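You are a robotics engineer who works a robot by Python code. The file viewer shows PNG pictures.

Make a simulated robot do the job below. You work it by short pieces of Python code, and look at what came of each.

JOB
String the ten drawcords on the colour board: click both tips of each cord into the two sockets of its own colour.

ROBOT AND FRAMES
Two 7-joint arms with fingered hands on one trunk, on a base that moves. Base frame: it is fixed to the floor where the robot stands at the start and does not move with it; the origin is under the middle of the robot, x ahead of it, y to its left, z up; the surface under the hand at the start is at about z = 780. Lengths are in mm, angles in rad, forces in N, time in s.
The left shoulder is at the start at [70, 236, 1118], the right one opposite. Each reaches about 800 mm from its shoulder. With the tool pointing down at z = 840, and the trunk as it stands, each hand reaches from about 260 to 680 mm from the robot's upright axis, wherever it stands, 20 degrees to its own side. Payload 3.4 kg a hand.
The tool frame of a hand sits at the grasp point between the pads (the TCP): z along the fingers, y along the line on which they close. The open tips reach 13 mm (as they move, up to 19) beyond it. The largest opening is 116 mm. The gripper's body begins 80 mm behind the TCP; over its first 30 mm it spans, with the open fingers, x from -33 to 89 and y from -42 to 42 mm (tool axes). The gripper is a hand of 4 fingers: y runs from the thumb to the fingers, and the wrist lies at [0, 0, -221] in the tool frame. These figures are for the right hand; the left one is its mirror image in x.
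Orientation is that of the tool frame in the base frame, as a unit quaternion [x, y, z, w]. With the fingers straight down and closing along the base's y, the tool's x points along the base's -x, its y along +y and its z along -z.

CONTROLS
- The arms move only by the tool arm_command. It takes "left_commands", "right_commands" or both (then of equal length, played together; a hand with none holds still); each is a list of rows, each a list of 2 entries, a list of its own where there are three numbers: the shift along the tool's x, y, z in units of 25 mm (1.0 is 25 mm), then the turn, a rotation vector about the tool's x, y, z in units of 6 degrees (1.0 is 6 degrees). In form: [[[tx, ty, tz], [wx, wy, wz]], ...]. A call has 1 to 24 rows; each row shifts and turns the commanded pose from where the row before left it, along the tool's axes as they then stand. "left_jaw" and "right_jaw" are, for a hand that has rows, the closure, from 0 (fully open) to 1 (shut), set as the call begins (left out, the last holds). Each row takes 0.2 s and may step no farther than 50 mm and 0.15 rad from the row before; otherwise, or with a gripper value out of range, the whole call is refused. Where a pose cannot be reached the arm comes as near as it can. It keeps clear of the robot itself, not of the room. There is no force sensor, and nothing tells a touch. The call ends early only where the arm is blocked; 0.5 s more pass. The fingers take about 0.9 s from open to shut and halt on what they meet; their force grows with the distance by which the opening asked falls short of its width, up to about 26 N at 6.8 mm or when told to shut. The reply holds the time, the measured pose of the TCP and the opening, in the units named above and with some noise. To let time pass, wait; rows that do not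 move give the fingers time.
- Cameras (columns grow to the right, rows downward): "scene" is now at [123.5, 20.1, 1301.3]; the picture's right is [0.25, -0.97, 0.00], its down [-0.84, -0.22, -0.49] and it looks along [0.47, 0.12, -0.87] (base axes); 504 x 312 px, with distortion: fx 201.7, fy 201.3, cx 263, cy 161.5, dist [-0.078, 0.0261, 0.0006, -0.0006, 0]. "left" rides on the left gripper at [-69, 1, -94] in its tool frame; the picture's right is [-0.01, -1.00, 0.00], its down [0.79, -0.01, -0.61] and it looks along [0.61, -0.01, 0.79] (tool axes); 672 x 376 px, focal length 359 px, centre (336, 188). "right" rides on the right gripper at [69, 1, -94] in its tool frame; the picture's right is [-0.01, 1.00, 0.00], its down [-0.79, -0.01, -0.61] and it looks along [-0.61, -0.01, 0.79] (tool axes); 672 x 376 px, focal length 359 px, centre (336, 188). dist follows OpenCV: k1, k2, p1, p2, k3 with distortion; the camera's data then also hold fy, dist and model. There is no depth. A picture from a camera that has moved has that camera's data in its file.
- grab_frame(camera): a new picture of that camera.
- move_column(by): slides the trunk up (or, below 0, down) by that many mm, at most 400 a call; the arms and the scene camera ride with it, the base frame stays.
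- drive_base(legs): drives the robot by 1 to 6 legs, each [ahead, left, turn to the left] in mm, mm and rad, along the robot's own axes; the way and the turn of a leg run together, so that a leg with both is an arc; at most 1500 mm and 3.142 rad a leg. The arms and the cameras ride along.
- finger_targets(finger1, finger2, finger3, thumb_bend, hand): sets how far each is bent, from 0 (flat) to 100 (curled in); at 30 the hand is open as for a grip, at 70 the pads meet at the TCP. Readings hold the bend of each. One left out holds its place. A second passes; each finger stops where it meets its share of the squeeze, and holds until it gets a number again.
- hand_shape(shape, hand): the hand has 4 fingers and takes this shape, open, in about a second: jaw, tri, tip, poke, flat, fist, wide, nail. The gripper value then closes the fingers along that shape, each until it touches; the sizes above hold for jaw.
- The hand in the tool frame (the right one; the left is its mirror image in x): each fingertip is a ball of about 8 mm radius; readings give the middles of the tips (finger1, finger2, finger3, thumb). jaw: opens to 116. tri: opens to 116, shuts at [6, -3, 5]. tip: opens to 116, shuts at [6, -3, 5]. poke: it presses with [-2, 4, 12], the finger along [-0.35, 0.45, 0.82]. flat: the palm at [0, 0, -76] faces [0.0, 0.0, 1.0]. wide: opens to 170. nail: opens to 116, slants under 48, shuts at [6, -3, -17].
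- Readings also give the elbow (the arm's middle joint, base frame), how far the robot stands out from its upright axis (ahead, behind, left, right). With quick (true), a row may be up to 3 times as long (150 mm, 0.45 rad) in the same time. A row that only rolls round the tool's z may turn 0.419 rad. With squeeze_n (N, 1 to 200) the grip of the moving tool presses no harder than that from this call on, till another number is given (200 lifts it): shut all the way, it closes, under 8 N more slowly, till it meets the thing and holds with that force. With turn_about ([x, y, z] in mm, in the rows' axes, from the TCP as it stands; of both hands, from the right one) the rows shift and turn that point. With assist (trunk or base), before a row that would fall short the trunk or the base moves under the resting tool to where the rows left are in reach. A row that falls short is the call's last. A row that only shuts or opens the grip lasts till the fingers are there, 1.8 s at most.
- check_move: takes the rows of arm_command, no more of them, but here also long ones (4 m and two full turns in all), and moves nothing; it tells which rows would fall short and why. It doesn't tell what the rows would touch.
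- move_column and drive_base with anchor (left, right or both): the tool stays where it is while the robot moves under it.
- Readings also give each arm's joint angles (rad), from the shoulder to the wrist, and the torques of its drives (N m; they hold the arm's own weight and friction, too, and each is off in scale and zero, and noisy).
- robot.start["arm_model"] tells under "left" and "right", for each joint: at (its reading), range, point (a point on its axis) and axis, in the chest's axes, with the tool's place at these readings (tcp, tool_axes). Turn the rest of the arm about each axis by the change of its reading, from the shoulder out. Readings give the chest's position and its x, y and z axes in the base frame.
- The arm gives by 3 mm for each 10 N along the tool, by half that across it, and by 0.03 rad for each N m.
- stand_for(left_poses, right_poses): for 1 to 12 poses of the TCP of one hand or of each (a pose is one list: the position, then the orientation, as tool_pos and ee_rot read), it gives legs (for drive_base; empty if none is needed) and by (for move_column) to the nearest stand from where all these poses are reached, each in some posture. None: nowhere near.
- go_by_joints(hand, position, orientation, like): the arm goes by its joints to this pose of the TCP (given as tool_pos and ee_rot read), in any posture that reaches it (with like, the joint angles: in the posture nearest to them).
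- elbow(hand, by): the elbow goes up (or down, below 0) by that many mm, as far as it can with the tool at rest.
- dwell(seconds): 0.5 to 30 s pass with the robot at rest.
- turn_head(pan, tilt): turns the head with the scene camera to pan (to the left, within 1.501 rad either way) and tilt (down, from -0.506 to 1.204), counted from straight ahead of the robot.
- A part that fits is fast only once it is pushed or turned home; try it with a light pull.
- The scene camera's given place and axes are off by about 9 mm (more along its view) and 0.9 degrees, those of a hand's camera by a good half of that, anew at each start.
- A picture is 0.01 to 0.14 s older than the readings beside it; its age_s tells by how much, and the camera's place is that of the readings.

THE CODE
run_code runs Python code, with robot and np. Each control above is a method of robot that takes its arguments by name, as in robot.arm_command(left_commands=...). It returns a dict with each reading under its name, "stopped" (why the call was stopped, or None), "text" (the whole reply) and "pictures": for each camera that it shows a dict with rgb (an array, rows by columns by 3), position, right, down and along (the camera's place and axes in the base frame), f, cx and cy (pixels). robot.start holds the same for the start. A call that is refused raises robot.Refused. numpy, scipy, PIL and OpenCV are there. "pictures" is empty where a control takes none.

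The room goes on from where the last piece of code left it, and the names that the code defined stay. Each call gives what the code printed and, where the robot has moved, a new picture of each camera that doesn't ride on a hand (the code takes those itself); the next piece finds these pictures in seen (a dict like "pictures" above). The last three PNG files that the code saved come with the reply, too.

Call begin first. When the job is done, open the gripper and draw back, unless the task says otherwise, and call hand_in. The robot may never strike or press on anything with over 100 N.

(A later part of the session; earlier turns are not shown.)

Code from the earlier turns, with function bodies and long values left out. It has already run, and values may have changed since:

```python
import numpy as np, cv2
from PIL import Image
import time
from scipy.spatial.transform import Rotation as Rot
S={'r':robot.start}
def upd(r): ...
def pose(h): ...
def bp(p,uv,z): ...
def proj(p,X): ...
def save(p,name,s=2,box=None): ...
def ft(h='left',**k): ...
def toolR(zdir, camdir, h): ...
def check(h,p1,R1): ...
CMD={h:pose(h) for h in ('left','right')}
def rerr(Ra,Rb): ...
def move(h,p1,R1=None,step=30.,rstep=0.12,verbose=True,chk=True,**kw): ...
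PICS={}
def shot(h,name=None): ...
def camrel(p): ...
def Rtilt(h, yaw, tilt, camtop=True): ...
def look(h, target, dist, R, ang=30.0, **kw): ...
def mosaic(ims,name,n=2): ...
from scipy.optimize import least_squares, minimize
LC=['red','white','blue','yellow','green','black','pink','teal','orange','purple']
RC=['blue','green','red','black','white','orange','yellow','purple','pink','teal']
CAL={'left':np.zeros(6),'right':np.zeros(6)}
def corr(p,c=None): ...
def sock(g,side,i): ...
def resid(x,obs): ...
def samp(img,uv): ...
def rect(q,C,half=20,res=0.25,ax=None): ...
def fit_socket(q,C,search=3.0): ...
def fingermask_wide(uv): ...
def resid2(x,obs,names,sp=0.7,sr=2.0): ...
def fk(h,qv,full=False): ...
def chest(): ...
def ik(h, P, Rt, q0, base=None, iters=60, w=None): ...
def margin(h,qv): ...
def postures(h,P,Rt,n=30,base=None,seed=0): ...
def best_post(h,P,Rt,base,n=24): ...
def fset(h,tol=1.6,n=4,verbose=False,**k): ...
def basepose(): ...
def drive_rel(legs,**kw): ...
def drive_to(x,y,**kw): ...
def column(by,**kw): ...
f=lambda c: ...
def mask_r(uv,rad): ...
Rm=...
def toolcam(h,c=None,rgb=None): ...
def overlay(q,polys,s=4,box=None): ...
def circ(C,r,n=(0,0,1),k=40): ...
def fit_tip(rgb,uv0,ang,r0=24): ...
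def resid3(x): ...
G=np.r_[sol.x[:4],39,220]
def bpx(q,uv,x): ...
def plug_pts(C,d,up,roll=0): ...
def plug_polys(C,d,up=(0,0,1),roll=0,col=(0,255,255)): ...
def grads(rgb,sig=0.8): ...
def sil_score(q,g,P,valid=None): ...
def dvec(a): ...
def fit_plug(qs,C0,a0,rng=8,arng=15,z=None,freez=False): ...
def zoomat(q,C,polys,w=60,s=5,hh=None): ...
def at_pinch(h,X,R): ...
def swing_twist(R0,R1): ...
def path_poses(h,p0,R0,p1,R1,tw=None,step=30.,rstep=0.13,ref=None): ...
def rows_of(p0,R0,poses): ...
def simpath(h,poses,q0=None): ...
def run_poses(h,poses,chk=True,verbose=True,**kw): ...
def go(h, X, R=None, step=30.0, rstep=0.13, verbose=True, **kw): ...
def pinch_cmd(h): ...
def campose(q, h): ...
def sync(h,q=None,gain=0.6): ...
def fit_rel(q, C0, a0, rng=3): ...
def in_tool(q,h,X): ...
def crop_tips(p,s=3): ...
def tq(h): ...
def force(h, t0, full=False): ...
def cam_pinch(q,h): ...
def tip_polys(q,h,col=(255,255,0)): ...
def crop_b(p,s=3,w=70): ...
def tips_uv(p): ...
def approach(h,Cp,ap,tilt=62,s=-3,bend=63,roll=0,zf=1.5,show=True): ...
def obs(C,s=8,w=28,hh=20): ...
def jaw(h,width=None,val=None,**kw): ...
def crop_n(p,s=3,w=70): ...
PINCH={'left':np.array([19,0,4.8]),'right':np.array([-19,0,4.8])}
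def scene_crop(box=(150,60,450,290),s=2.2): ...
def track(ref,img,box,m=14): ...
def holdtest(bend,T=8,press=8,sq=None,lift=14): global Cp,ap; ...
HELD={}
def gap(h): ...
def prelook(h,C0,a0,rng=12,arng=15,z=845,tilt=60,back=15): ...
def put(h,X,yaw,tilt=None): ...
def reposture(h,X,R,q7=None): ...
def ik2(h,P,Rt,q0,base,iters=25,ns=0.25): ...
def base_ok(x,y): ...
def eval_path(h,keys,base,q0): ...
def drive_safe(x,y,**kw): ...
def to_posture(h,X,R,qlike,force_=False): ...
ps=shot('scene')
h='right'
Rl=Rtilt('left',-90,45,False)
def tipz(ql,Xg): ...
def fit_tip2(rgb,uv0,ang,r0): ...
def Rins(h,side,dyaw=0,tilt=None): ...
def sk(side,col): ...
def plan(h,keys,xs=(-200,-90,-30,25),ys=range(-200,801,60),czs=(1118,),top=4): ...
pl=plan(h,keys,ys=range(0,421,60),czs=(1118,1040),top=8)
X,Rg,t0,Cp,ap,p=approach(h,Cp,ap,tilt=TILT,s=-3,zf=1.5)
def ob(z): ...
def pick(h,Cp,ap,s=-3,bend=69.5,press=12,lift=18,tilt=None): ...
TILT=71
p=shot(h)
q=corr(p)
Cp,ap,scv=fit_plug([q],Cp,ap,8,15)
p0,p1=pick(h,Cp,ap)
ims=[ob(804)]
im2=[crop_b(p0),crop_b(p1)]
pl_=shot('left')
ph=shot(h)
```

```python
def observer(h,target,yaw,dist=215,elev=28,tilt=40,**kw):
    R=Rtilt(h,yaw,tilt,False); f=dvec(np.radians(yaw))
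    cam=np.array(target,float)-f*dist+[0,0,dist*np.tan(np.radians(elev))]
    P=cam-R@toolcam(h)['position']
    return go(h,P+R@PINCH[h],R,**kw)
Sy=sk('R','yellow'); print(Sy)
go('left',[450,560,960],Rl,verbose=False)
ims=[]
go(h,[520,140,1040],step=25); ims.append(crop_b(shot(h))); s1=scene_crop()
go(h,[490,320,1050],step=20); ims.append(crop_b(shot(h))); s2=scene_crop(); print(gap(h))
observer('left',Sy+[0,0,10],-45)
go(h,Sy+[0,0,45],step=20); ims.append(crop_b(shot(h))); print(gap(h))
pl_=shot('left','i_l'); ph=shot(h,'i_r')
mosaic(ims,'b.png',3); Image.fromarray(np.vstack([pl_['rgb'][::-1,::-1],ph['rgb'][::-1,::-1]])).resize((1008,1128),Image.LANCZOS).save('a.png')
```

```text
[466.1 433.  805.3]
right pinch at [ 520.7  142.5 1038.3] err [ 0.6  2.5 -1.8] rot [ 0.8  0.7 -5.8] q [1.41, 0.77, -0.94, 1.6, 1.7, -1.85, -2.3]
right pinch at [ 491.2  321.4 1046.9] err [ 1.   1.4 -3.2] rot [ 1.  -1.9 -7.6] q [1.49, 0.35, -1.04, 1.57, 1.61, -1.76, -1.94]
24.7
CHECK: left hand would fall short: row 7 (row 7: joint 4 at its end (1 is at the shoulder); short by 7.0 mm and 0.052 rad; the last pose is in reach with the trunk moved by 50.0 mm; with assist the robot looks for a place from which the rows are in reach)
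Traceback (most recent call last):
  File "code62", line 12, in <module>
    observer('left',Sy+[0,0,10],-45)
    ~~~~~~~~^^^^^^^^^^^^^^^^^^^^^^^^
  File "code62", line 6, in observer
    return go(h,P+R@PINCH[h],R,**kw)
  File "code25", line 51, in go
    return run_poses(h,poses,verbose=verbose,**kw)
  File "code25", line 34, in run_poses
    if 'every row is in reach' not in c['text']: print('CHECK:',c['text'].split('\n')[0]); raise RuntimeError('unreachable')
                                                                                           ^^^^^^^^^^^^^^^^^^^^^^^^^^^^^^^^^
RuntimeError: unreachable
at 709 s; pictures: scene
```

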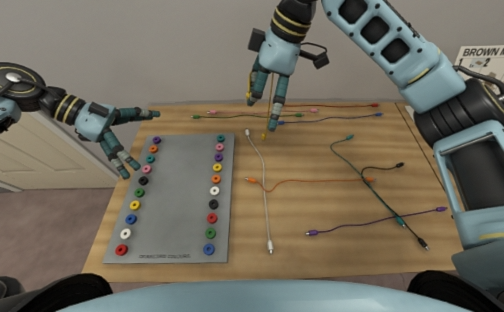

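```python
ims=[]
go(h,[460,110,1050],step=15,verbose=False); upd(robot.dwell(seconds=1.0))
go(h,[460,170,960],step=12,verbose=False)
go(h,[462,300,880],step=15,verbose=False); ims.append(crop_b(shot(h))); print(gap(h))
go(h,Sy+[0,0,48],step=15); ims.append(crop_b(shot(h))); print(gap(h))
for yw in (-55,-62,-70):
    try: observer('left',Sy+[0,0,10],yw); print('yaw',yw); break
    except RuntimeError: pass
pl_=shot('left','i_l'); ph=shot(h,'i_r')
mosaic(ims,'b.png',3); Image.fromarray(np.vstack([pl_['rgb'][::-1,::-1],ph['rgb'][::-1,::-1]])).resize((1008,1128),Image.LANCZOS).save('a.png')
```

```text
24.2
right pinch at [465.9 435.5 852.9] err [-0.4  2.5 -0.5] rot [ 0.8 -2.1 -6.3] q [1.19, 0.11, -1.32, 1.46, 1.27, -1.4, -1.88]
24.2
left pinch at [427.6 498.4 908.8] err [ 0.1  2.7 -1. ] rot [-0.9 -2.6  4.7] q [0.78, 1.7, -1.01, 2.41, -1.48, 0.67, 1.26]
yaw -55
at 726 s; pictures: scene, b.png, a.png
```

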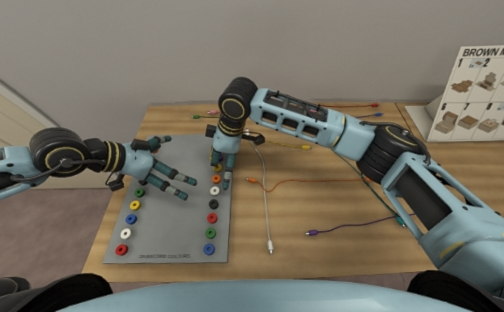

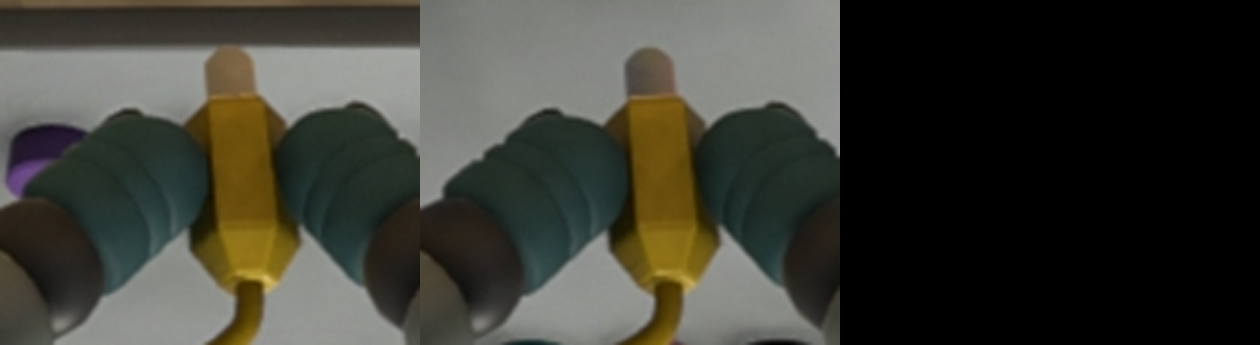

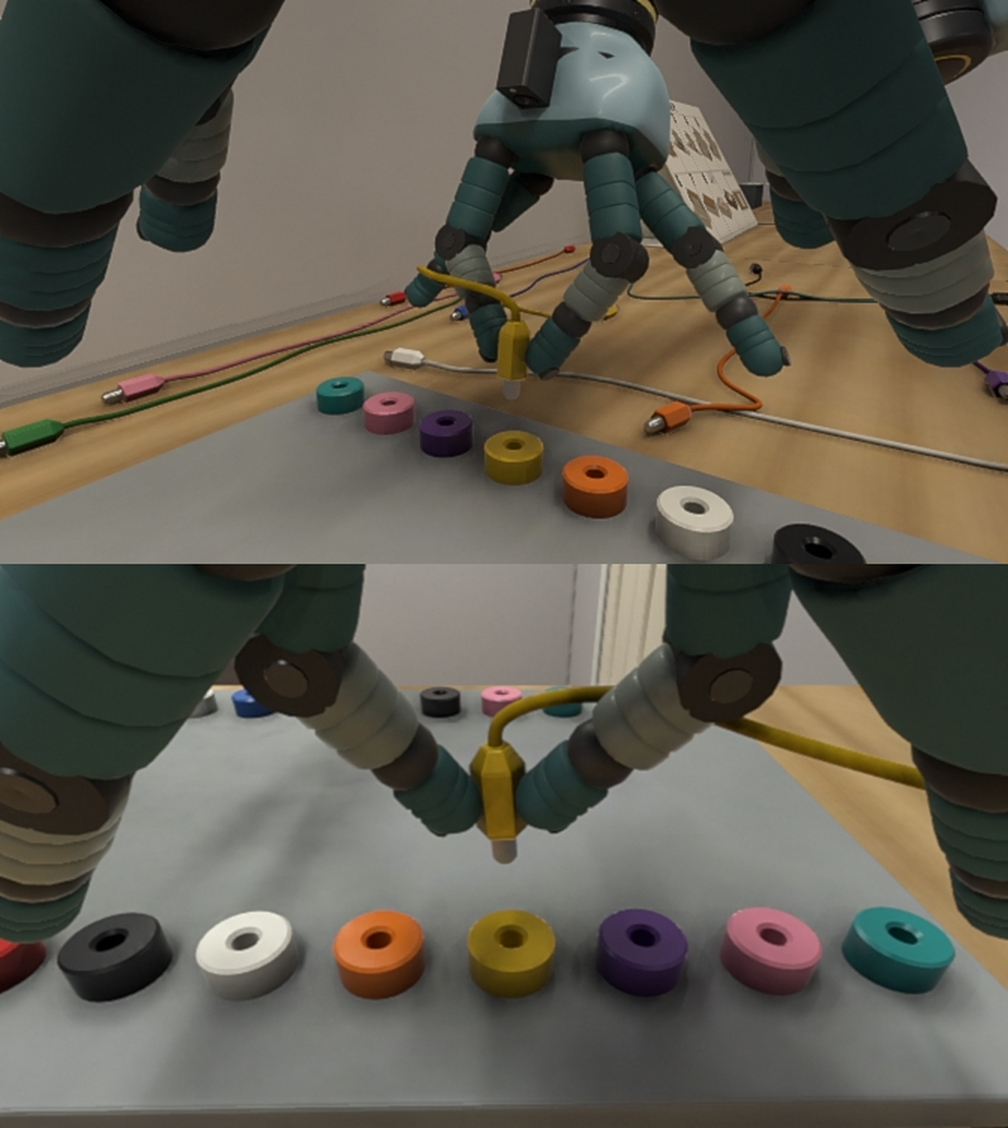

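```python
FILLED=set()
def finger_caps(h):
    tp,tR=pose(h); T=np.array(S['r'][h+'_fingertips']); caps=[]
    for k in (1,2):
        sg=np.sign(T[k,1]); a=T[k]; b=a+[0,sg*28,-44]; caps.append((tp+tR@a,tp+tR@b,8.8))
    return caps
def in_caps(q,pts,caps,pad=1.0):
    m=np.zeros(len(pts),bool)
    for a,b,r in caps:
        for t in np.linspace(0,0.6,7):
            X=a+(b-a)*t; uv=proj(q,X)[0]; rad=(r+2*t)*q['f']/((X-q['position'])@q['along'])
            m|=np.linalg.norm(pts-uv,axis=1)<rad+pad
    return m
def refine_cam(p,socks,verbose=True):
    q=corr(p); obs=[];Xs=[]
    for s,i in socks:
        if (s,i) in FILLED: continue
        C=sock(G,s,i); uv=proj(q,C)[0]; rad=13*q['f']/((C-q['position'])@q['along'])
        if not(rad<uv[0]<672-rad and rad*.6<uv[1]<376-rad*.6): continue
        X,scv=fit_socket(q,C,2.4); obs.append(proj(q,X)[0]); Xs.append(C)
    obs=np.array(obs); c0=CAL[p['hand']]
    f=lambda e:np.r_[((proj(corr(p,c0+e),Xs)-obs)/0.35).ravel(),e[:3]/0.8,e[3:]/2.0]
    s=least_squares(f,np.zeros(6),loss='soft_l1')
    if verbose: print(p['hand'],'cam fix',s.x,'res',np.round(np.abs(s.fun[:-6]).reshape(-1,2).max(1)*.35,1))
    return corr(p,c0+s.x)
def sil_pts(q,P,n=70):
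    uv=proj(q,np.vstack([P['front'],P['rear'],P['cone']])).astype(np.float32)
    H=cv2.convexHull(uv)[:,0].astype(float); E=np.roll(H,-1,0)-H; L=np.linalg.norm(E,axis=1)+1e-9
    cum=np.r_[0,np.cumsum(L)]; s=(np.arange(n)+.5)/n*cum[-1]; i=np.clip(np.searchsorted(cum,s)-1,0,len(L)-1)
    pts=H[i]+E[i]*((s-cum[i])/L[i])[:,None]; nn=np.c_[E[i,1],-E[i,0]]/L[i][:,None]
    # pin outline outside the body
    uv=proj(q,np.vstack([P['pin0'],P['pin1'],P['pin2']])).astype(np.float32)
    H2=cv2.convexHull(uv)[:,0].astype(float); E=np.roll(H2,-1,0)-H2; L=np.linalg.norm(E,axis=1)+1e-9
    cum=np.r_[0,np.cumsum(L)]; s=(np.arange(30)+.5)/30*cum[-1]; i=np.clip(np.searchsorted(cum,s)-1,0,len(L)-1)
    p2=H2[i]+E[i]*((s-cum[i])/L[i])[:,None]; n2=np.c_[E[i,1],-E[i,0]]/L[i][:,None]
    out=np.array([cv2.pointPolygonTest(H.astype(np.float32),(float(a),float(b)),True)<-1 for a,b in p2])
    return np.vstack([pts,p2[out]]),np.vstack([nn,n2[out]])
def fit_held(qs,h,C0,d0,up,roll0=0,caps=None,sig=(1.6,0.8)):
    caps=finger_caps(h) if caps is None else caps
    masks=[]
    for q in qs:
        yy,xx=np.mgrid[0:376,0:672]; uv=proj(q,C0)[0]; m=np.zeros((376,672),bool)
        sel=(abs(xx-uv[0])<70)&(abs(yy-uv[1])<90); m[sel]=in_caps(q,np.c_[xx[sel],yy[sel]],caps) if caps else False
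        masks.append(cv2.GaussianBlur((~m).astype(np.float32),(0,0),1.0)[...,None])
    a=np.cross(up,d0); a/=np.linalg.norm(a); b=np.cross(d0,a)
    def un(x): 
        d=d0+a*x[3]/15+b*x[4]/15; return C0+x[:3],d/np.linalg.norm(d),roll0+x[5]*8
    x=np.zeros(6)
    for sg in sig:
        gs=[[g*m for g in grads(q['rgb'],sg)] for q,m in zip(qs,masks)]
        def f(x):
            C,d,ro=un(x); P=plug_pts(C,d,up,ro); tot=0
            for q,g in zip(qs,gs):
                pts,nn=sil_pts(q,P); v=np.sqrt(np.linalg.norm(samp(g[0],pts)*nn[:,:1]+samp(g[1],pts)*nn[:,1:],axis=1)+0.2); tot-=v.sum()/90
            return tot+0.002*(x[:5]@x[:5])
        best=None
        for k in range(3 if sg==sig[0] else 2):
            x0=x+(np.random.randn(6)*[1,1,1,1,1,2] if k and sg==sig[0] else 0) if sg==sig[0] or best is None else best.x
            s=minimize(f,x0,method='Nelder-Mead',options=dict(initial_simplex=np.vstack([x0,x0+np.eye(6)*sg*0.8]),xatol=0.03,fatol=2e-4,maxfev=450))
            if best is None or s.fun<best.fun: best=s
        x=best.x
    return un(x)+(-best.fun/len(qs),)
def hole_polys(Sx): return [(circ(Sx,4.9),(255,255,0)),(circ(Sx,12.8),(255,255,0))]
t=time.time()
near=[('R',i) for i in range(4,9)]
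qr=refine_cam(PICS['i_r'],near); ql=refine_cam(PICS['i_l'],near)
tp,tR=campose(qr,h); pc=tp+tR@(np.array(S['r'][h+'_fingertips'])[1:3].mean(0))
up=-dvec(G[3]+np.pi/2)
C,dd,ro,scv=fit_held([qr,ql],h,pc+[0,0,-1]-up*2,np.array([0,0,-1.]),up)
print('C-pinch',C-pc,'dir(deg)',np.degrees(dd[:2]),'roll',ro,'tip-hole',C+19.5*dd-Sy,scv,time.time()-t)
mosaic([zoomat(q,C+[0,0,-15],plug_polys(C,dd,up,ro)+hole_polys(Sy),w,s,hh)[::-1,::-1] for q,w,s,hh in ((qr,60,5,96),(ql,37,8,60))][:1],'a.png',1)
Image.fromarray(np.hstack([zoomat(q,C+[0,0,-15],plug_polys(C,dd,up,ro)+hole_polys(Sy),w,s,hh)[::-1,::-1] for q,w,s,hh in ((qr,60,5,96),(ql,37,8,60))])).save('a.png')
```

```text
right cam fix [ 0.1 -1.1 -0.8  0.8 -1.1 -0.1] res [0.3 0.2 0.6 0.1 0.4]
left cam fix [-0.3  1.1 -0.4 -1.1 -0.3  0.1] res [0.2 0.2 0.1 0.1 0.2]
C-pinch [ 0.   3.5 -1.4] dir(deg) [3.6 0.6] roll 12.667419452776436 tip-hole [-1.9  5.  25.5] 2.135564842069611 1.7788591384887695
at 726 s; pictures: a.png
```

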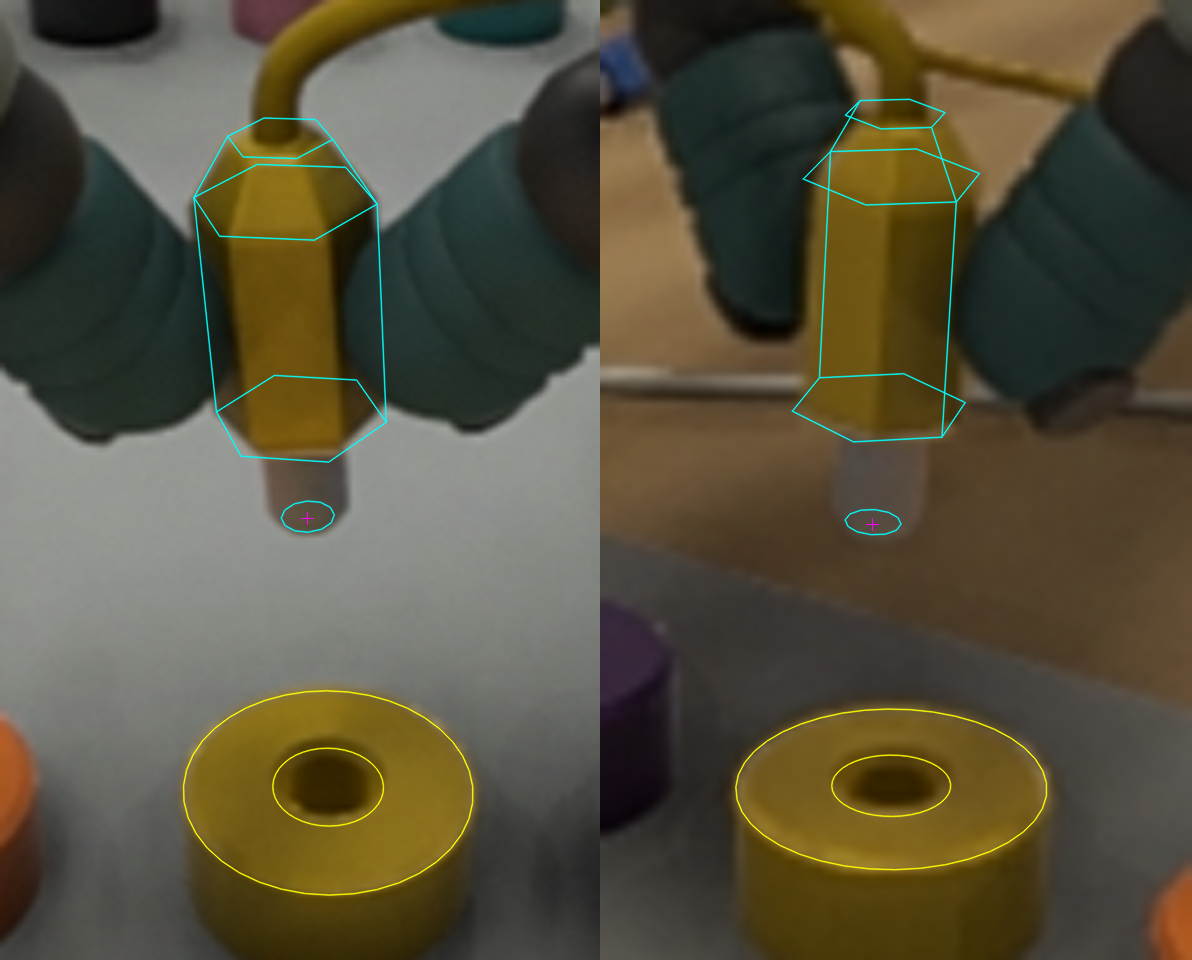

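```python
def hull_samples(q,V,n,excl=None):
    uv=proj(q,V); idx=cv2.convexHull(uv.astype(np.float32),returnPoints=False)[:,0]; j=np.roll(idx,-1)
    L=np.linalg.norm(uv[j]-uv[idx],axis=1)+1e-9; cum=np.r_[0,np.cumsum(L)]; s=(np.arange(n)+.5)/n*cum[-1]
    i=np.clip(np.searchsorted(cum,s)-1,0,len(L)-1); t=(s-cum[i])/L[i]; E=uv[j[i]]-uv[idx[i]]
    pts=uv[idx[i]]+E*t[:,None]; nn=np.c_[E[:,1],-E[:,0]]/L[i][:,None]
    ok=np.ones(n,bool)
    if excl is not None: ok=np.array([cv2.pointPolygonTest(excl,(float(a),float(b)),True)<-1.5 for a,b in pts])
    return idx[i][ok],j[i][ok],t[ok],pts[ok],nn[ok],uv[idx].astype(np.float32)
def allV(P): return np.vstack([P['front'],P['rear'],P['cone'],P['pin0'],P['pin1'],P['pin2']])
def edge_fit(qs,un,x0,prior,masks,up,iters=(4,3,2,1.5,1.5)):
    gs=[grads(q['rgb'],0.7) for q in qs]; x=np.array(x0,float)
    for rng in iters:
        C,d,ro=un(x); V=allV(plug_pts(C,d,up,ro)); data=[]; score=0
        for q,g,m in zip(qs,gs,masks):
            a=hull_samples(q,V[:18],80); b=hull_samples(q,V[18:],40,a[5])
            i0=np.r_[a[0],b[0]+18]; i1=np.r_[a[1],b[1]+18]; t=np.r_[a[2],b[2]]; pts=np.vstack([a[3],b[3]]); nn=np.vstack([a[4],b[4]])
            k=~m[np.clip(pts[:,1].round().astype(int),0,375),np.clip(pts[:,0].round().astype(int),0,671)]
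            i0,i1,t,pts,nn=i0[k],i1[k],t[k],pts[k],nn[k]
            sc_=max(1,134/((C-q['position'])@q['along'])*1.3) if rng>2 else 1
            o=np.arange(-rng*sc_,rng*sc_+.01,0.25); U=(pts[:,None]+nn[:,None]*o[None,:,None]).reshape(-1,2); N=np.repeat(nn,len(o),0)
            v=np.linalg.norm(samp(g[0],U)*N[:,:1]+samp(g[1],U)*N[:,1:],axis=1).reshape(len(pts),-1)
            vw=v*np.exp(-0.5*(o/(rng*sc_))**2); b_=vw.argmax(1); st=v[np.arange(len(pts)),b_]
            w=np.sqrt(np.minimum(st,8)/8)*((b_>0)&(b_<len(o)-1))*(st>1.2)
            data.append((q,i0,i1,t,pts+nn*o[b_][:,None],nn,w)); score+=np.sqrt(v[:,len(o)//2]).sum()/100
        def f(x):
            C,d,ro=un(x); V=allV(plug_pts(C,d,up,ro)); out=[]
            for q,i0,i1,t,tg,nn,w in data:
                uv=proj(q,V); pp=uv[i0]*(1-t[:,None])+uv[i1]*t[:,None]; out.append(((pp-tg)*nn).sum(1)*w/0.5)
            return np.concatenate(out+[prior(x)])
        s=least_squares(f,x,loss='soft_l1',max_nfev=8); x=s.x
    return x,score/len(qs)
def occl(q,C0,caps):
    yy,xx=np.mgrid[0:376,0:672]; uv=proj(q,C0)[0]; m=np.zeros((376,672),bool)
    sel=(abs(xx-uv[0])<70)&(abs(yy-uv[1])<90)
    if caps: m[sel]=in_caps(q,np.c_[xx[sel],yy[sel]],caps,1.5)
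    return m
def fit_held(qs,h,C0,d0,up,rolls=(0,20,-20),caps=None,pri=(3,3,3,3,3)):
    caps=finger_caps(h) if caps is None else caps
    masks=[occl(q,C0,caps) for q in qs]
    a=np.cross(up,d0); a/=np.linalg.norm(a); b=np.cross(d0,a)
    def un(x):
        d=d0+a*x[3]/15+b*x[4]/15; return C0+x[:3],d/np.linalg.norm(d),x[5]*8
    res=[]
    for ro in rolls:
        x,scv=edge_fit(qs,un,[0,0,0,0,0,ro/8],lambda x:np.r_[x[:5]/pri,(x[5]-ro/8)/2],masks,up,(5,4,3,2,1.5,1.5)); res.append((scv,x))
    scv,x=max(res,key=lambda r:r[0]); return un(x)+(scv,)
def show_held(qr,ql,C,dd,up,ro,Sx):
    return np.hstack([zoomat(q,C+[0,0,-10],plug_polys(C,dd,up,ro)+hole_polys(Sx),w,s,hh)[::-1,::-1] for q,w,s,hh in ((qr,50,4,81),(ql,33,6,54))])
t=time.time()
C,dd,ro,scv=fit_held([qr,ql],h,pc+[0,0,-1]-up*2,np.array([0,0,-1.]),up)
print('C-pinch',C-pc,'dir(deg)',np.degrees(dd[:2]),'roll',ro,'tip-hole',C+19.5*dd-Sy,scv,time.time()-t)
Image.fromarray(show_held(qr,ql,C,dd,up,ro,Sy)).save('a.png')
```

```text
C-pinch [-0.4  3.3 -1.3] dir(deg) [ 5.4 -0.1] roll -15.141365521698464 tip-hole [-1.7  4.6 25.6] 1.9823543060655755 0.6939611434936523
at 726 s; pictures: a.png
```

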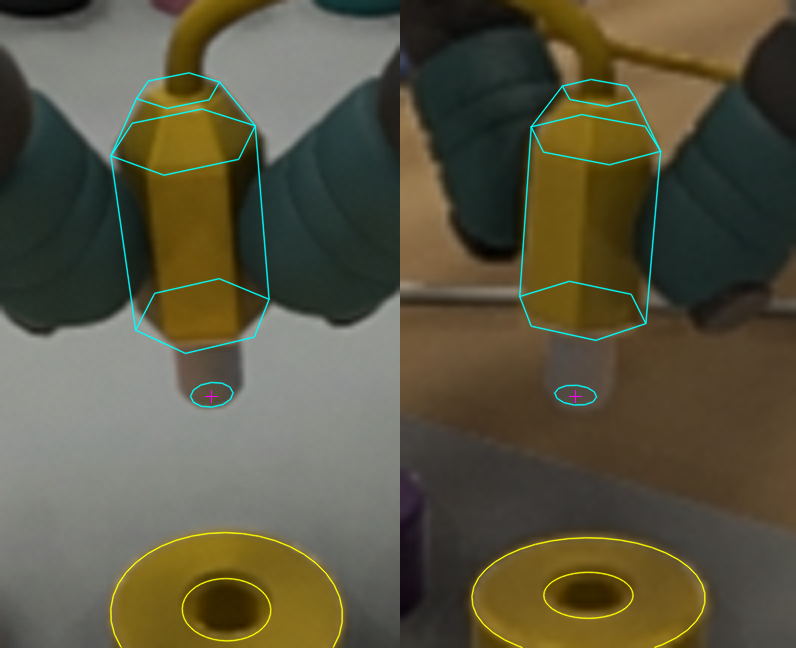

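```python
p=HELD['right']['p0']; q=corr(p); Cq,aq,_=fit_plug([q],HELD['right']['C'],HELD['right']['a'],3,6)
im1=zoomat(q,Cq+[0,0,0],plug_polys(Cq,dvec(np.radians(aq))),35,8,55)
ql2=corr(PICS['i_l']); Cw_=bp(ql2,(672-405/1.5,376-357/1.5),787.3); 
q=corr(PICS['o1']); Cq,aq,_=fit_plug([q],np.array([423,219,787]),91,3,6)
im2=zoomat(q,Cq,plug_polys(Cq,dvec(np.radians(aq))),28,10,44)
im3=zoomat(qr,C,[],35,8,55)
Image.fromarray(np.hstack([im1,im2,im3])).save('a.png')
```

```text
at 726 s; pictures: a.png
```

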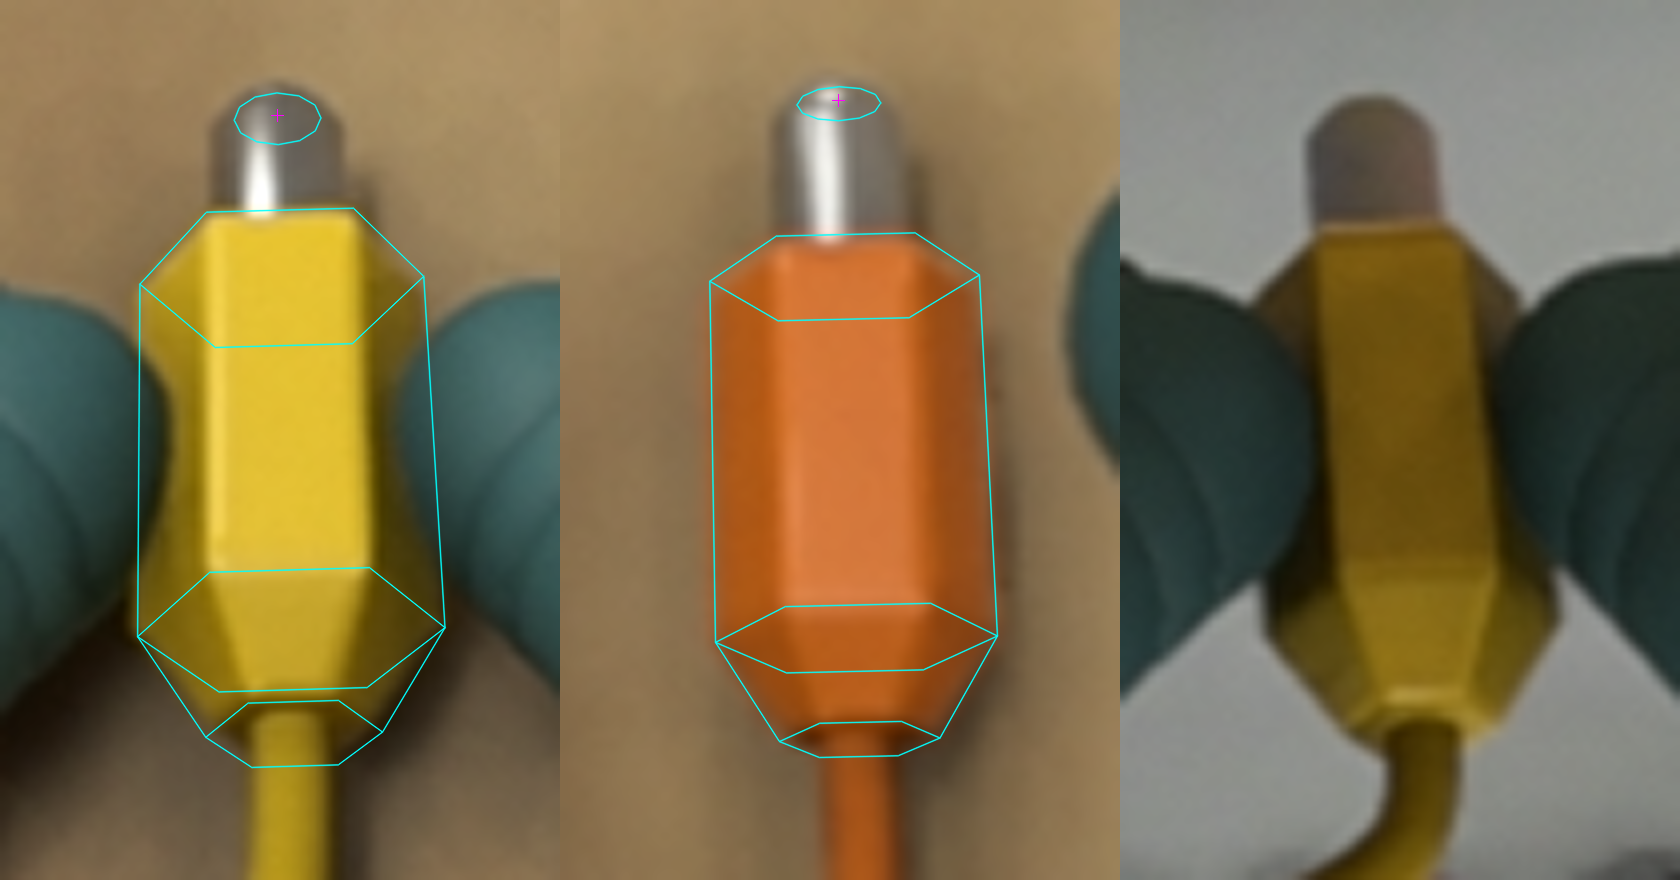

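```python
def plug_pts(C,d,up,roll=0):
    d=np.array(d,float); d/=np.linalg.norm(d); a=np.cross(up,d); a/=np.linalg.norm(a); b=np.cross(d,a)
    th=np.radians(np.arange(6)*60+roll)[:,None]; ring=np.cos(th)*a+np.sin(th)*b
    th=np.radians(np.arange(12)*30)[:,None]; r12=np.cos(th)*a+np.sin(th)*b
    C=np.array(C,float)
    return dict(front=C+9.3*d+6.93*ring,rear=C-9.4*d+6.93*ring,cone=C-14.1*d+3.7*ring,pin0=C+9.3*d+3.45*r12,pin1=C+17.8*d+3.45*r12,pin2=C+19.7*d+2.3*r12,tip=C+19.7*d)
def edge_fit(qs,un,x0,prior,masks,up,iters=(4,3,2,1.5,1.5)):
    gs=[grads(q['rgb'],0.7) for q in qs]; x=np.array(x0,float)
    for rng in iters:
        C,d,ro=un(x); V=allV(plug_pts(C,d,up,ro)); data=[]; score=0
        for q,g,m in zip(qs,gs,masks):
            a=hull_samples(q,V[:18],80); b=hull_samples(q,V[18:],40,a[5])
            i0=list(a[0])+list(b[0]+18); i1=list(a[1])+list(b[1]+18); t=list(a[2])+list(b[2]); pts=[a[3],b[3]]; nn=[a[4],b[4]]
            uv=proj(q,V); vd=q['position']-C; vd-=d*(vd@d); vd/=np.linalg.norm(vd)
            for k in range(6):
                rr=(V[k]-C-9.3*d)/6.93
                if rr@vd>0.6:
                    tt=np.linspace(.1,.9,12); E=uv[k+6]-uv[k]; i0+=[k]*12; i1+=[k+6]*12; t+=list(tt)
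                    pts.append(uv[k]+E*tt[:,None]); nn.append(np.tile(np.array([E[1],-E[0]])/np.linalg.norm(E),(12,1)))
            i0,i1,t,pts,nn=np.array(i0),np.array(i1),np.array(t),np.vstack(pts),np.vstack(nn)
            k=~m[np.clip(pts[:,1].round().astype(int),0,375),np.clip(pts[:,0].round().astype(int),0,671)]
            i0,i1,t,pts,nn=i0[k],i1[k],t[k],pts[k],nn[k]
            o=np.arange(-rng,rng+.01,0.25); U=(pts[:,None]+nn[:,None]*o[None,:,None]).reshape(-1,2); N=np.repeat(nn,len(o),0)
            v=np.linalg.norm(samp(g[0],U)*N[:,:1]+samp(g[1],U)*N[:,1:],axis=1).reshape(len(pts),-1)
            vw=v*np.exp(-0.5*(o/rng)**2); b_=vw.argmax(1); st=v[np.arange(len(pts)),b_]
            w=np.sqrt(np.minimum(st,6)/6)*((b_>0)&(b_<len(o)-1))*(st>1.0)
            data.append((q,i0,i1,t,pts+nn*o[b_][:,None],nn,w)); score+=np.sqrt(v[:,len(o)//2]).mean()
        def f(x):
            C,d,ro=un(x); V=allV(plug_pts(C,d,up,ro)); out=[]
            for q,i0,i1,t,tg,nn,w in data:
                uv=proj(q,V); pp=uv[i0]*(1-t[:,None])+uv[i1]*t[:,None]; out.append(((pp-tg)*nn).sum(1)*w/0.5)
            return np.concatenate(out+[prior(x)])
        s=least_squares(f,x,loss='soft_l1',max_nfev=8); x=s.x
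    return x,score/len(qs)
def plug_polys(C,d,up=(0,0,1),roll=0,col=(0,255,255)):
    P=plug_pts(C,d,up,roll); cl=lambda A:np.vstack([A,A[:1]])
    return [(cl(P[k]),col) for k in ('front','rear','cone','pin1')]+[(P['tip'][None],(255,0,255))]
for rolls in ((0,),(20,),(-20,)):
    C,dd,ro,scv=fit_held([qr,ql],h,pc+[0,0,-1]-up*2,np.array([0,0,-1.]),up,rolls)
    print('C-pinch',C-pc,'dir(deg)',np.degrees(dd[:2]),'roll',round(ro,1),'tip-hole',C+19.7*dd-Sy,round(scv,2))
C,dd,ro,scv=fit_held([qr],h,pc+[0,0,-1]-up*2,np.array([0,0,-1.]),up,(0,))
print('own only: C-pinch',C-pc,'dir(deg)',np.degrees(dd[:2]),'roll',round(ro,1),'tip-hole',C+19.7*dd-Sy,round(scv,2))
C,dd,ro,scv=fit_held([qr,ql],h,pc+[0,0,-1]-up*2,np.array([0,0,-1.]),up,(0,))
Image.fromarray(show_held(qr,ql,C,dd,up,ro,Sy)).save('a.png')
```

```text
C-pinch [-0.2  3.4 -1.1] dir(deg) [4.2 1.2] roll 0.9 tip-hole [-1.9  5.1 25.5] 3.43
C-pinch [-0.2  3.4 -1.1] dir(deg) [4.1 1.2] roll 1.2 tip-hole [-1.9  5.1 25.5] 3.45
C-pinch [-0.2  3.4 -1.1] dir(deg) [4.1 1.2] roll 0.9 tip-hole [-2.   5.1 25.6] 3.45
own only: C-pinch [-0.1  8.  -3.6] dir(deg) [ 4.7 -2.7] roll 4.7 tip-hole [-1.7  8.4 23.1] 4.12
at 726 s; pictures: a.png
```

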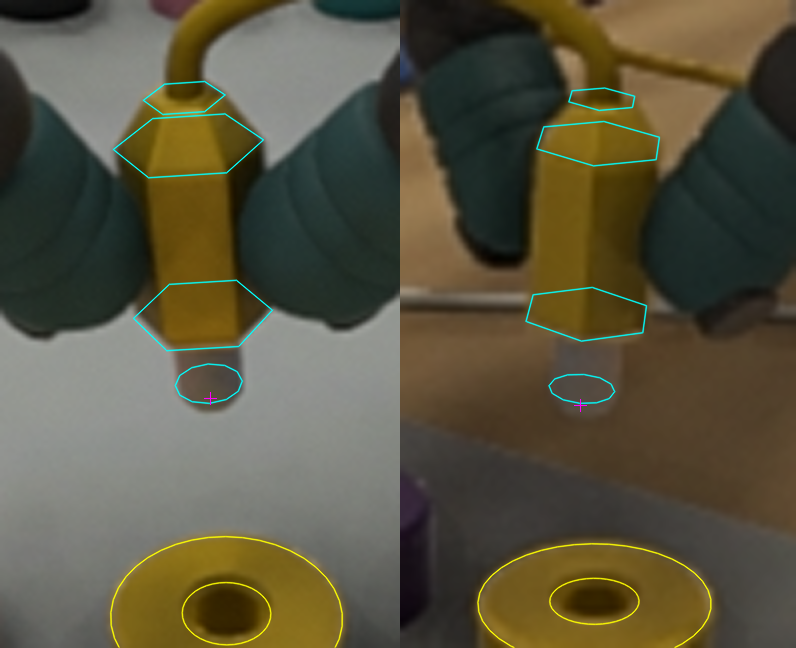

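```python
def align(h,C,dd,goal,rot=1.0,step=8):
    # turn about the pin tip so that the plug is upright, and shift the tip to goal
    tip=C+19.7*dd; ax=np.cross(dd,[0,0,-1.]); dR=Rot.from_rotvec(ax*rot).as_matrix()
    pc=HELD[h]['pc']; pcm=pinch_cmd(h)
    new=pcm+(goal-tip)+(dR@(pc-tip)-(pc-tip))
    return go(h,new,dR@CMD[h][1],step=step,verbose=False)
def measure(h,side,col,ob,guess=None,rolls=(0,)):
    Sx=sk(side,col); i=(LC if side=='L' else RC).index(col)
    near=[(side,j) for j in range(max(0,i-2),min(10,i+3)) if j!=i or pinch_cmd(h)[2]>Sx[2]+40]
    ph=shot(h,'i_r'); qs=[refine_cam(ph,near,False) if any(k not in FILLED for k in near) else corr(ph)]
    if ob: po=shot(ob,'i_l'); qs.append(refine_cam(po,near,False) if any(k not in FILLED for k in near) else corr(po))
    tp,tR=campose(qs[0],h); pc=tp+tR@(np.array(S['r'][h+'_fingertips'])[1:3].mean(0)); HELD[h]['pc']=tp+tR@PINCH[h]
    up=tR[:,0]*(1 if h=='right' else -1); up=up-np.array([0,0,1.])*up[2]; up/=np.linalg.norm(up)
    if 'Ct' in HELD[h]: C0=tp+tR@HELD[h]['Ct']; d0=tR@HELD[h]['dt']; rolls=(HELD[h]['ro'],)
    else: C0=pc+[0,0,-2]-up*2.5; d0=np.array([0,0,-1.])
    C,dd,ro,scv=fit_held(qs,h,C0,d0,up,rolls)
    HELD[h].update(Ct=tR.T@(C-tp),dt=tR.T@dd,ro=ro)
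    print('C-pinch',C-pc,'dir',np.degrees(dd[:2]),'roll',round(ro),'tip-hole',C+19.7*dd-Sx,round(scv,2),'gap',round(gap(h),1))
    return C,dd,ro,up,qs
tp,tR=campose(qr,h); HELD[h]['pc']=tp+tR@PINCH[h]
align(h,C,np.array([np.radians(4.1),0,-1])/1.0026,Sy+[0,0,4])
C,dd,ro,up,(qr,ql)=measure(h,'R','yellow','left')
a=show_held(qr,ql,C,dd,up,ro,Sy); b=np.hstack([zoomat(q,C+[0,0,-10],[],w,s,hh)[::-1,::-1] for q,w,s,hh in ((qr,50,4,81),(ql,33,6,54))])
Image.fromarray(np.hstack([a,b])).save('a.png')
```

```text
C-pinch [-0.3  3.5 -1.2] dir [0.4 0.2] roll -1 tip-hole [0.1 0.2 3.2] 3.4 gap 24.2
at 728 s; pictures: scene, a.png
```

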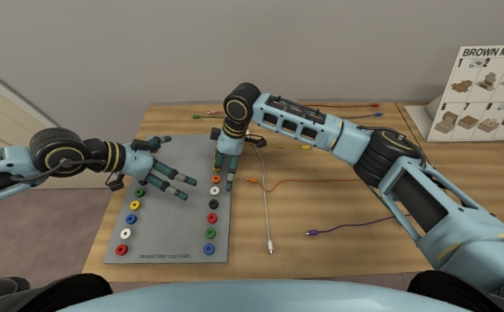

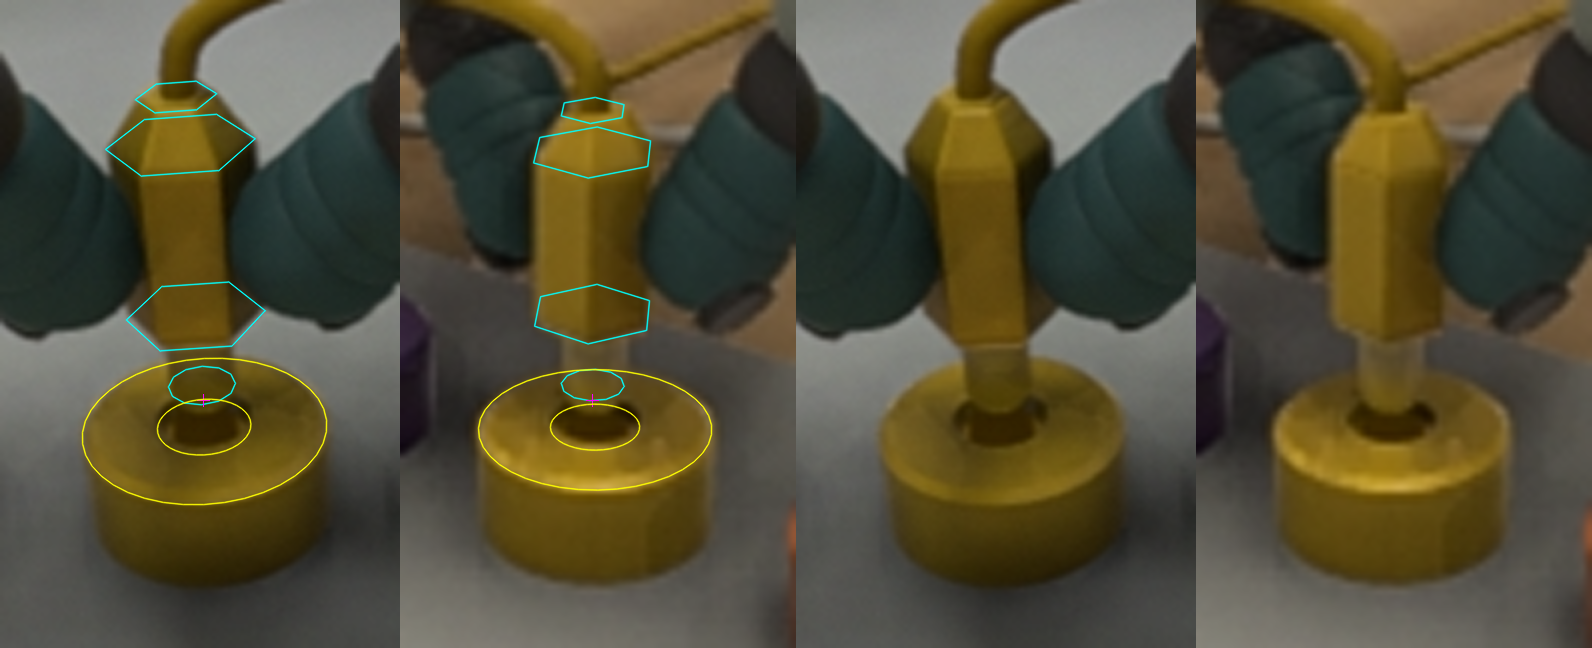

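```python
def duo(h,ob,Sx,s=1.0):
    a=zoomat(corr(shot(h)),Sx+[0,0,10],[],42,3,60)[::-1,::-1]
    if not ob: return a
    b=zoomat(corr(shot(ob)),Sx+[0,0,10],[],28,4,45)[::-1,::-1]
    return np.hstack([a,b])
X=pinch_cmd(h); go(h,X+[0,0,-1],verbose=False); t0=tq(h); ims=[]
for dz in (4,7,9.5,11.5,13.5,15):
    go(h,X+[0,0,-dz],verbose=False,step=3); F=force(h,t0,True); print(dz,F,gap(h)); ims.append(duo(h,'left',Sy))
    if F[2]>12 or gap(h)<21: break
mosaic(ims,'a.png',3)
```

```text
4 [ 0.6  0.5 -0.5] 15.799999999999999
at 729 s; pictures: scene, a.png
```

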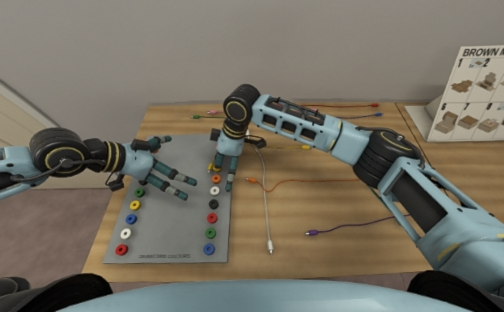

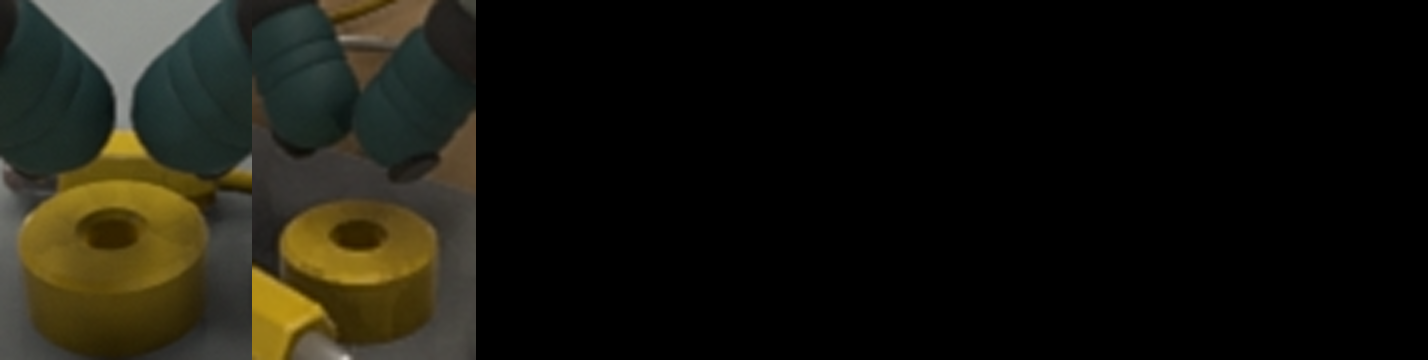

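```python
pl_=shot('left'); ph=shot(h)
Image.fromarray(np.vstack([pl_['rgb'][::-1,::-1],ph['rgb'][::-1,::-1]])).resize((1008,1128),Image.LANCZOS).save('a.png')
```

```text
at 729 s; pictures: a.png
```

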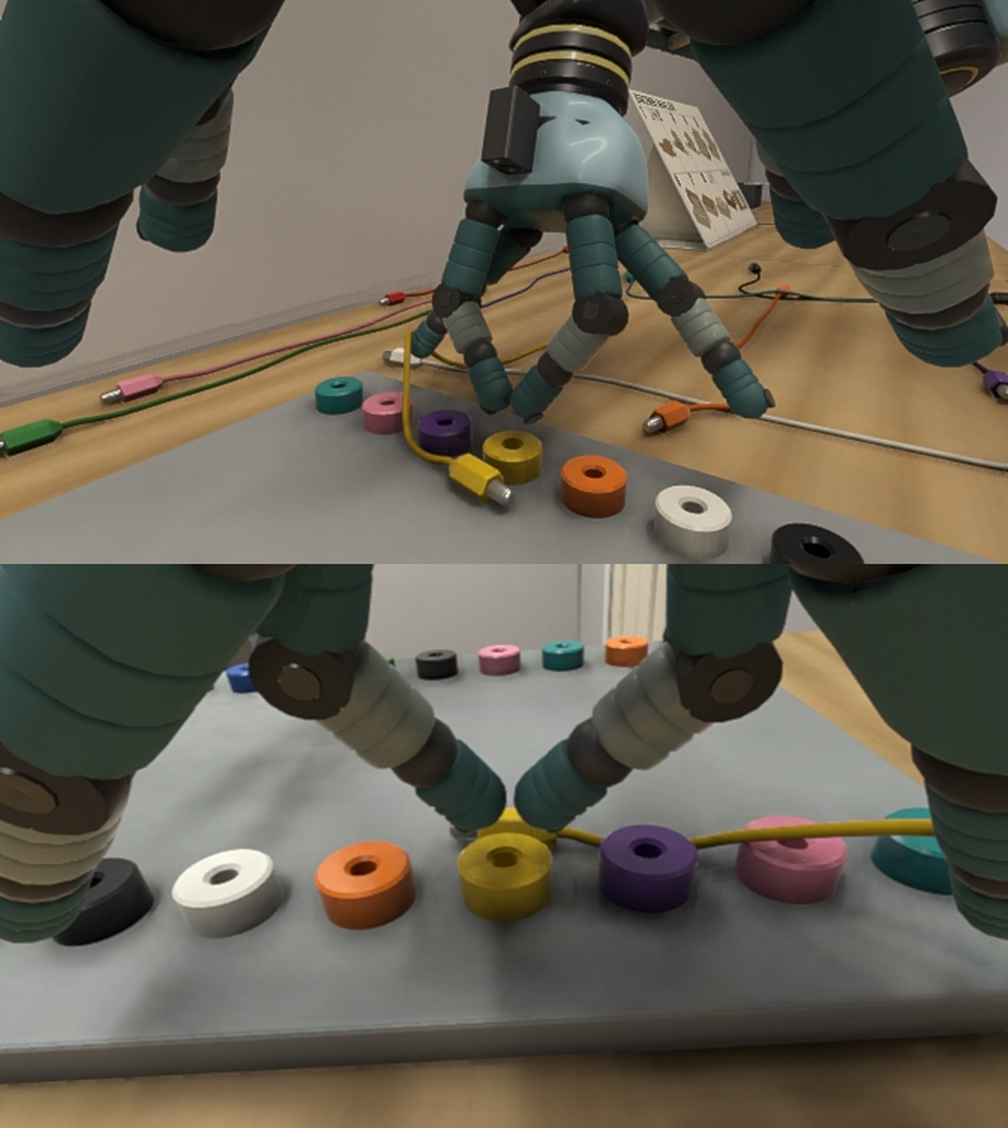

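```python
go('left',pinch_cmd('left')+[-20,70,40],verbose=False)
X=pinch_cmd(h); R0=CMD[h][1]
R1=Rot.from_rotvec([0,np.radians(-48),0]).as_matrix()@R0
go(h,X+[0,0,105],R1,step=12)
a=shot('left')['rgb'][::-1,::-1]
Image.fromarray(a).resize((1008,564)).save('a.png')
```

```text
right pinch at [471.7 429.9 930.1] err [ 2.   1.6 -2.6] rot [ 6.1  0.4 -5.8] q [1.35, 0.21, -1.52, 2.0, 0.58, -1.45, -1.49]
at 732 s; pictures: scene, a.png
```

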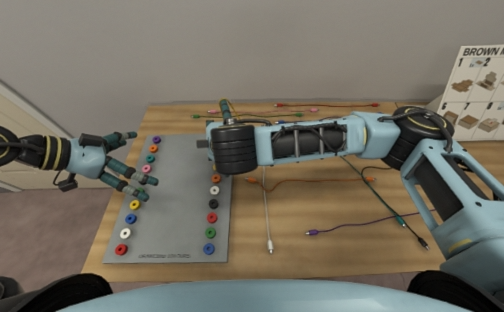

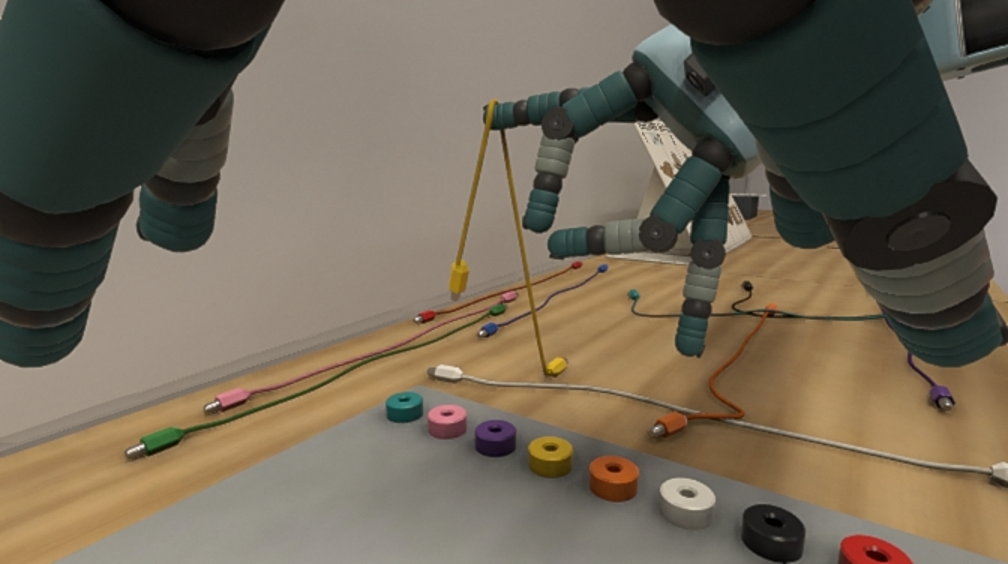

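```python
ims=[]
for dt in (0.5,1,1.5,2,3,4):
    r=upd(robot.dwell(seconds=dt)); a=shot('left')['rgb'][::-1,::-1]; ims.append(cv2.resize(a[50:270,270:400],None,fx=2,fy=2,interpolation=cv2.INTER_CUBIC))
mosaic(ims,'a.png',6)
```

```text
at 748 s; pictures: scene, a.png
```

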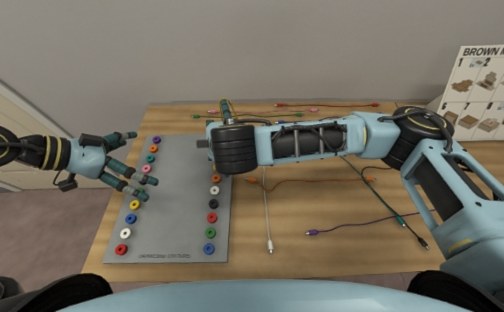

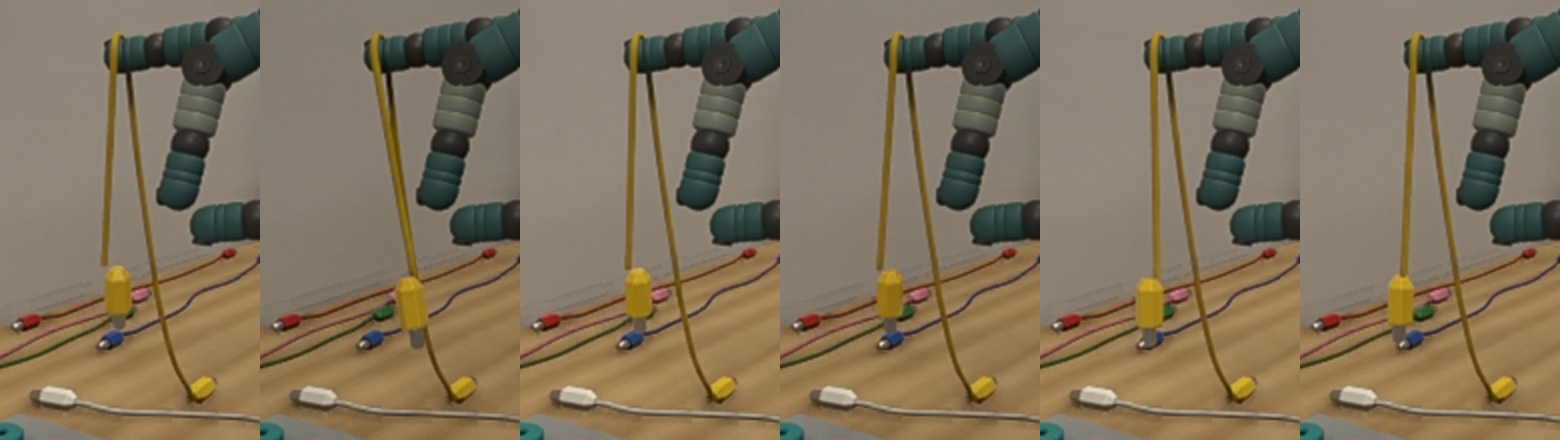

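```python
tp,tR=pose(h); print('hook',tp+tR@np.array(S['r'][h+'_fingertips'][0]),tp+tR@np.array(S['r'][h+'_fingertips'][3]),pinch_cmd(h))
go(h,[390,290,933],R1,step=10,verbose=False)
Rm=Rot.from_rotvec([0,np.radians(-20),0]).as_matrix()@R0
go(h,[400,250,865],Rm,step=10,verbose=False)
go(h,[425,130,835],R0,step=10,verbose=False)
s1=scene_crop()
go(h,[360,130,850],Rot.from_rotvec([0,np.radians(22),0]).as_matrix()@R0,step=10,verbose=False)
go(h,[330,60,960],R0,verbose=False)
go(h,[330,-100,1000],Rtilt(h,70,20,False),verbose=False)
ps=shot('scene'); save(ps,'a.png',4,(170,90,460,270))
```

```text
hook [405.8 388.9 869.4] [536.  389.7 994. ] [469.6 428.4 932.5]
CHECK: right hand would fall short: row 14, 15, 16 (row 14: joint 4 at its end (1 is at the shoulder); short by 8.0 mm and 0.0 rad; the last pose is in reach with the trunk moved by 100.0 mm; with assist the robot looks for a place from which the rows are in reach)
Traceback (most recent call last):
  File "code73", line 3, in <module>
    go(h,[390,290,933],R1,step=10,verbose=False)
    ~~^^^^^^^^^^^^^^^^^^^^^^^^^^^^^^^^^^^^^^^^^^
  File "code25", line 51, in go
    return run_poses(h,poses,verbose=verbose,**kw)
  File "code25", line 34, in run_poses
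    if 'every row is in reach' not in c['text']: print('CHECK:',c['text'].split('\n')[0]); raise RuntimeError('unreachable')
                                                                                           ^^^^^^^^^^^^^^^^^^^^^^^^^^^^^^^^^
RuntimeError: unreachable
at 751 s; pictures: scene
```

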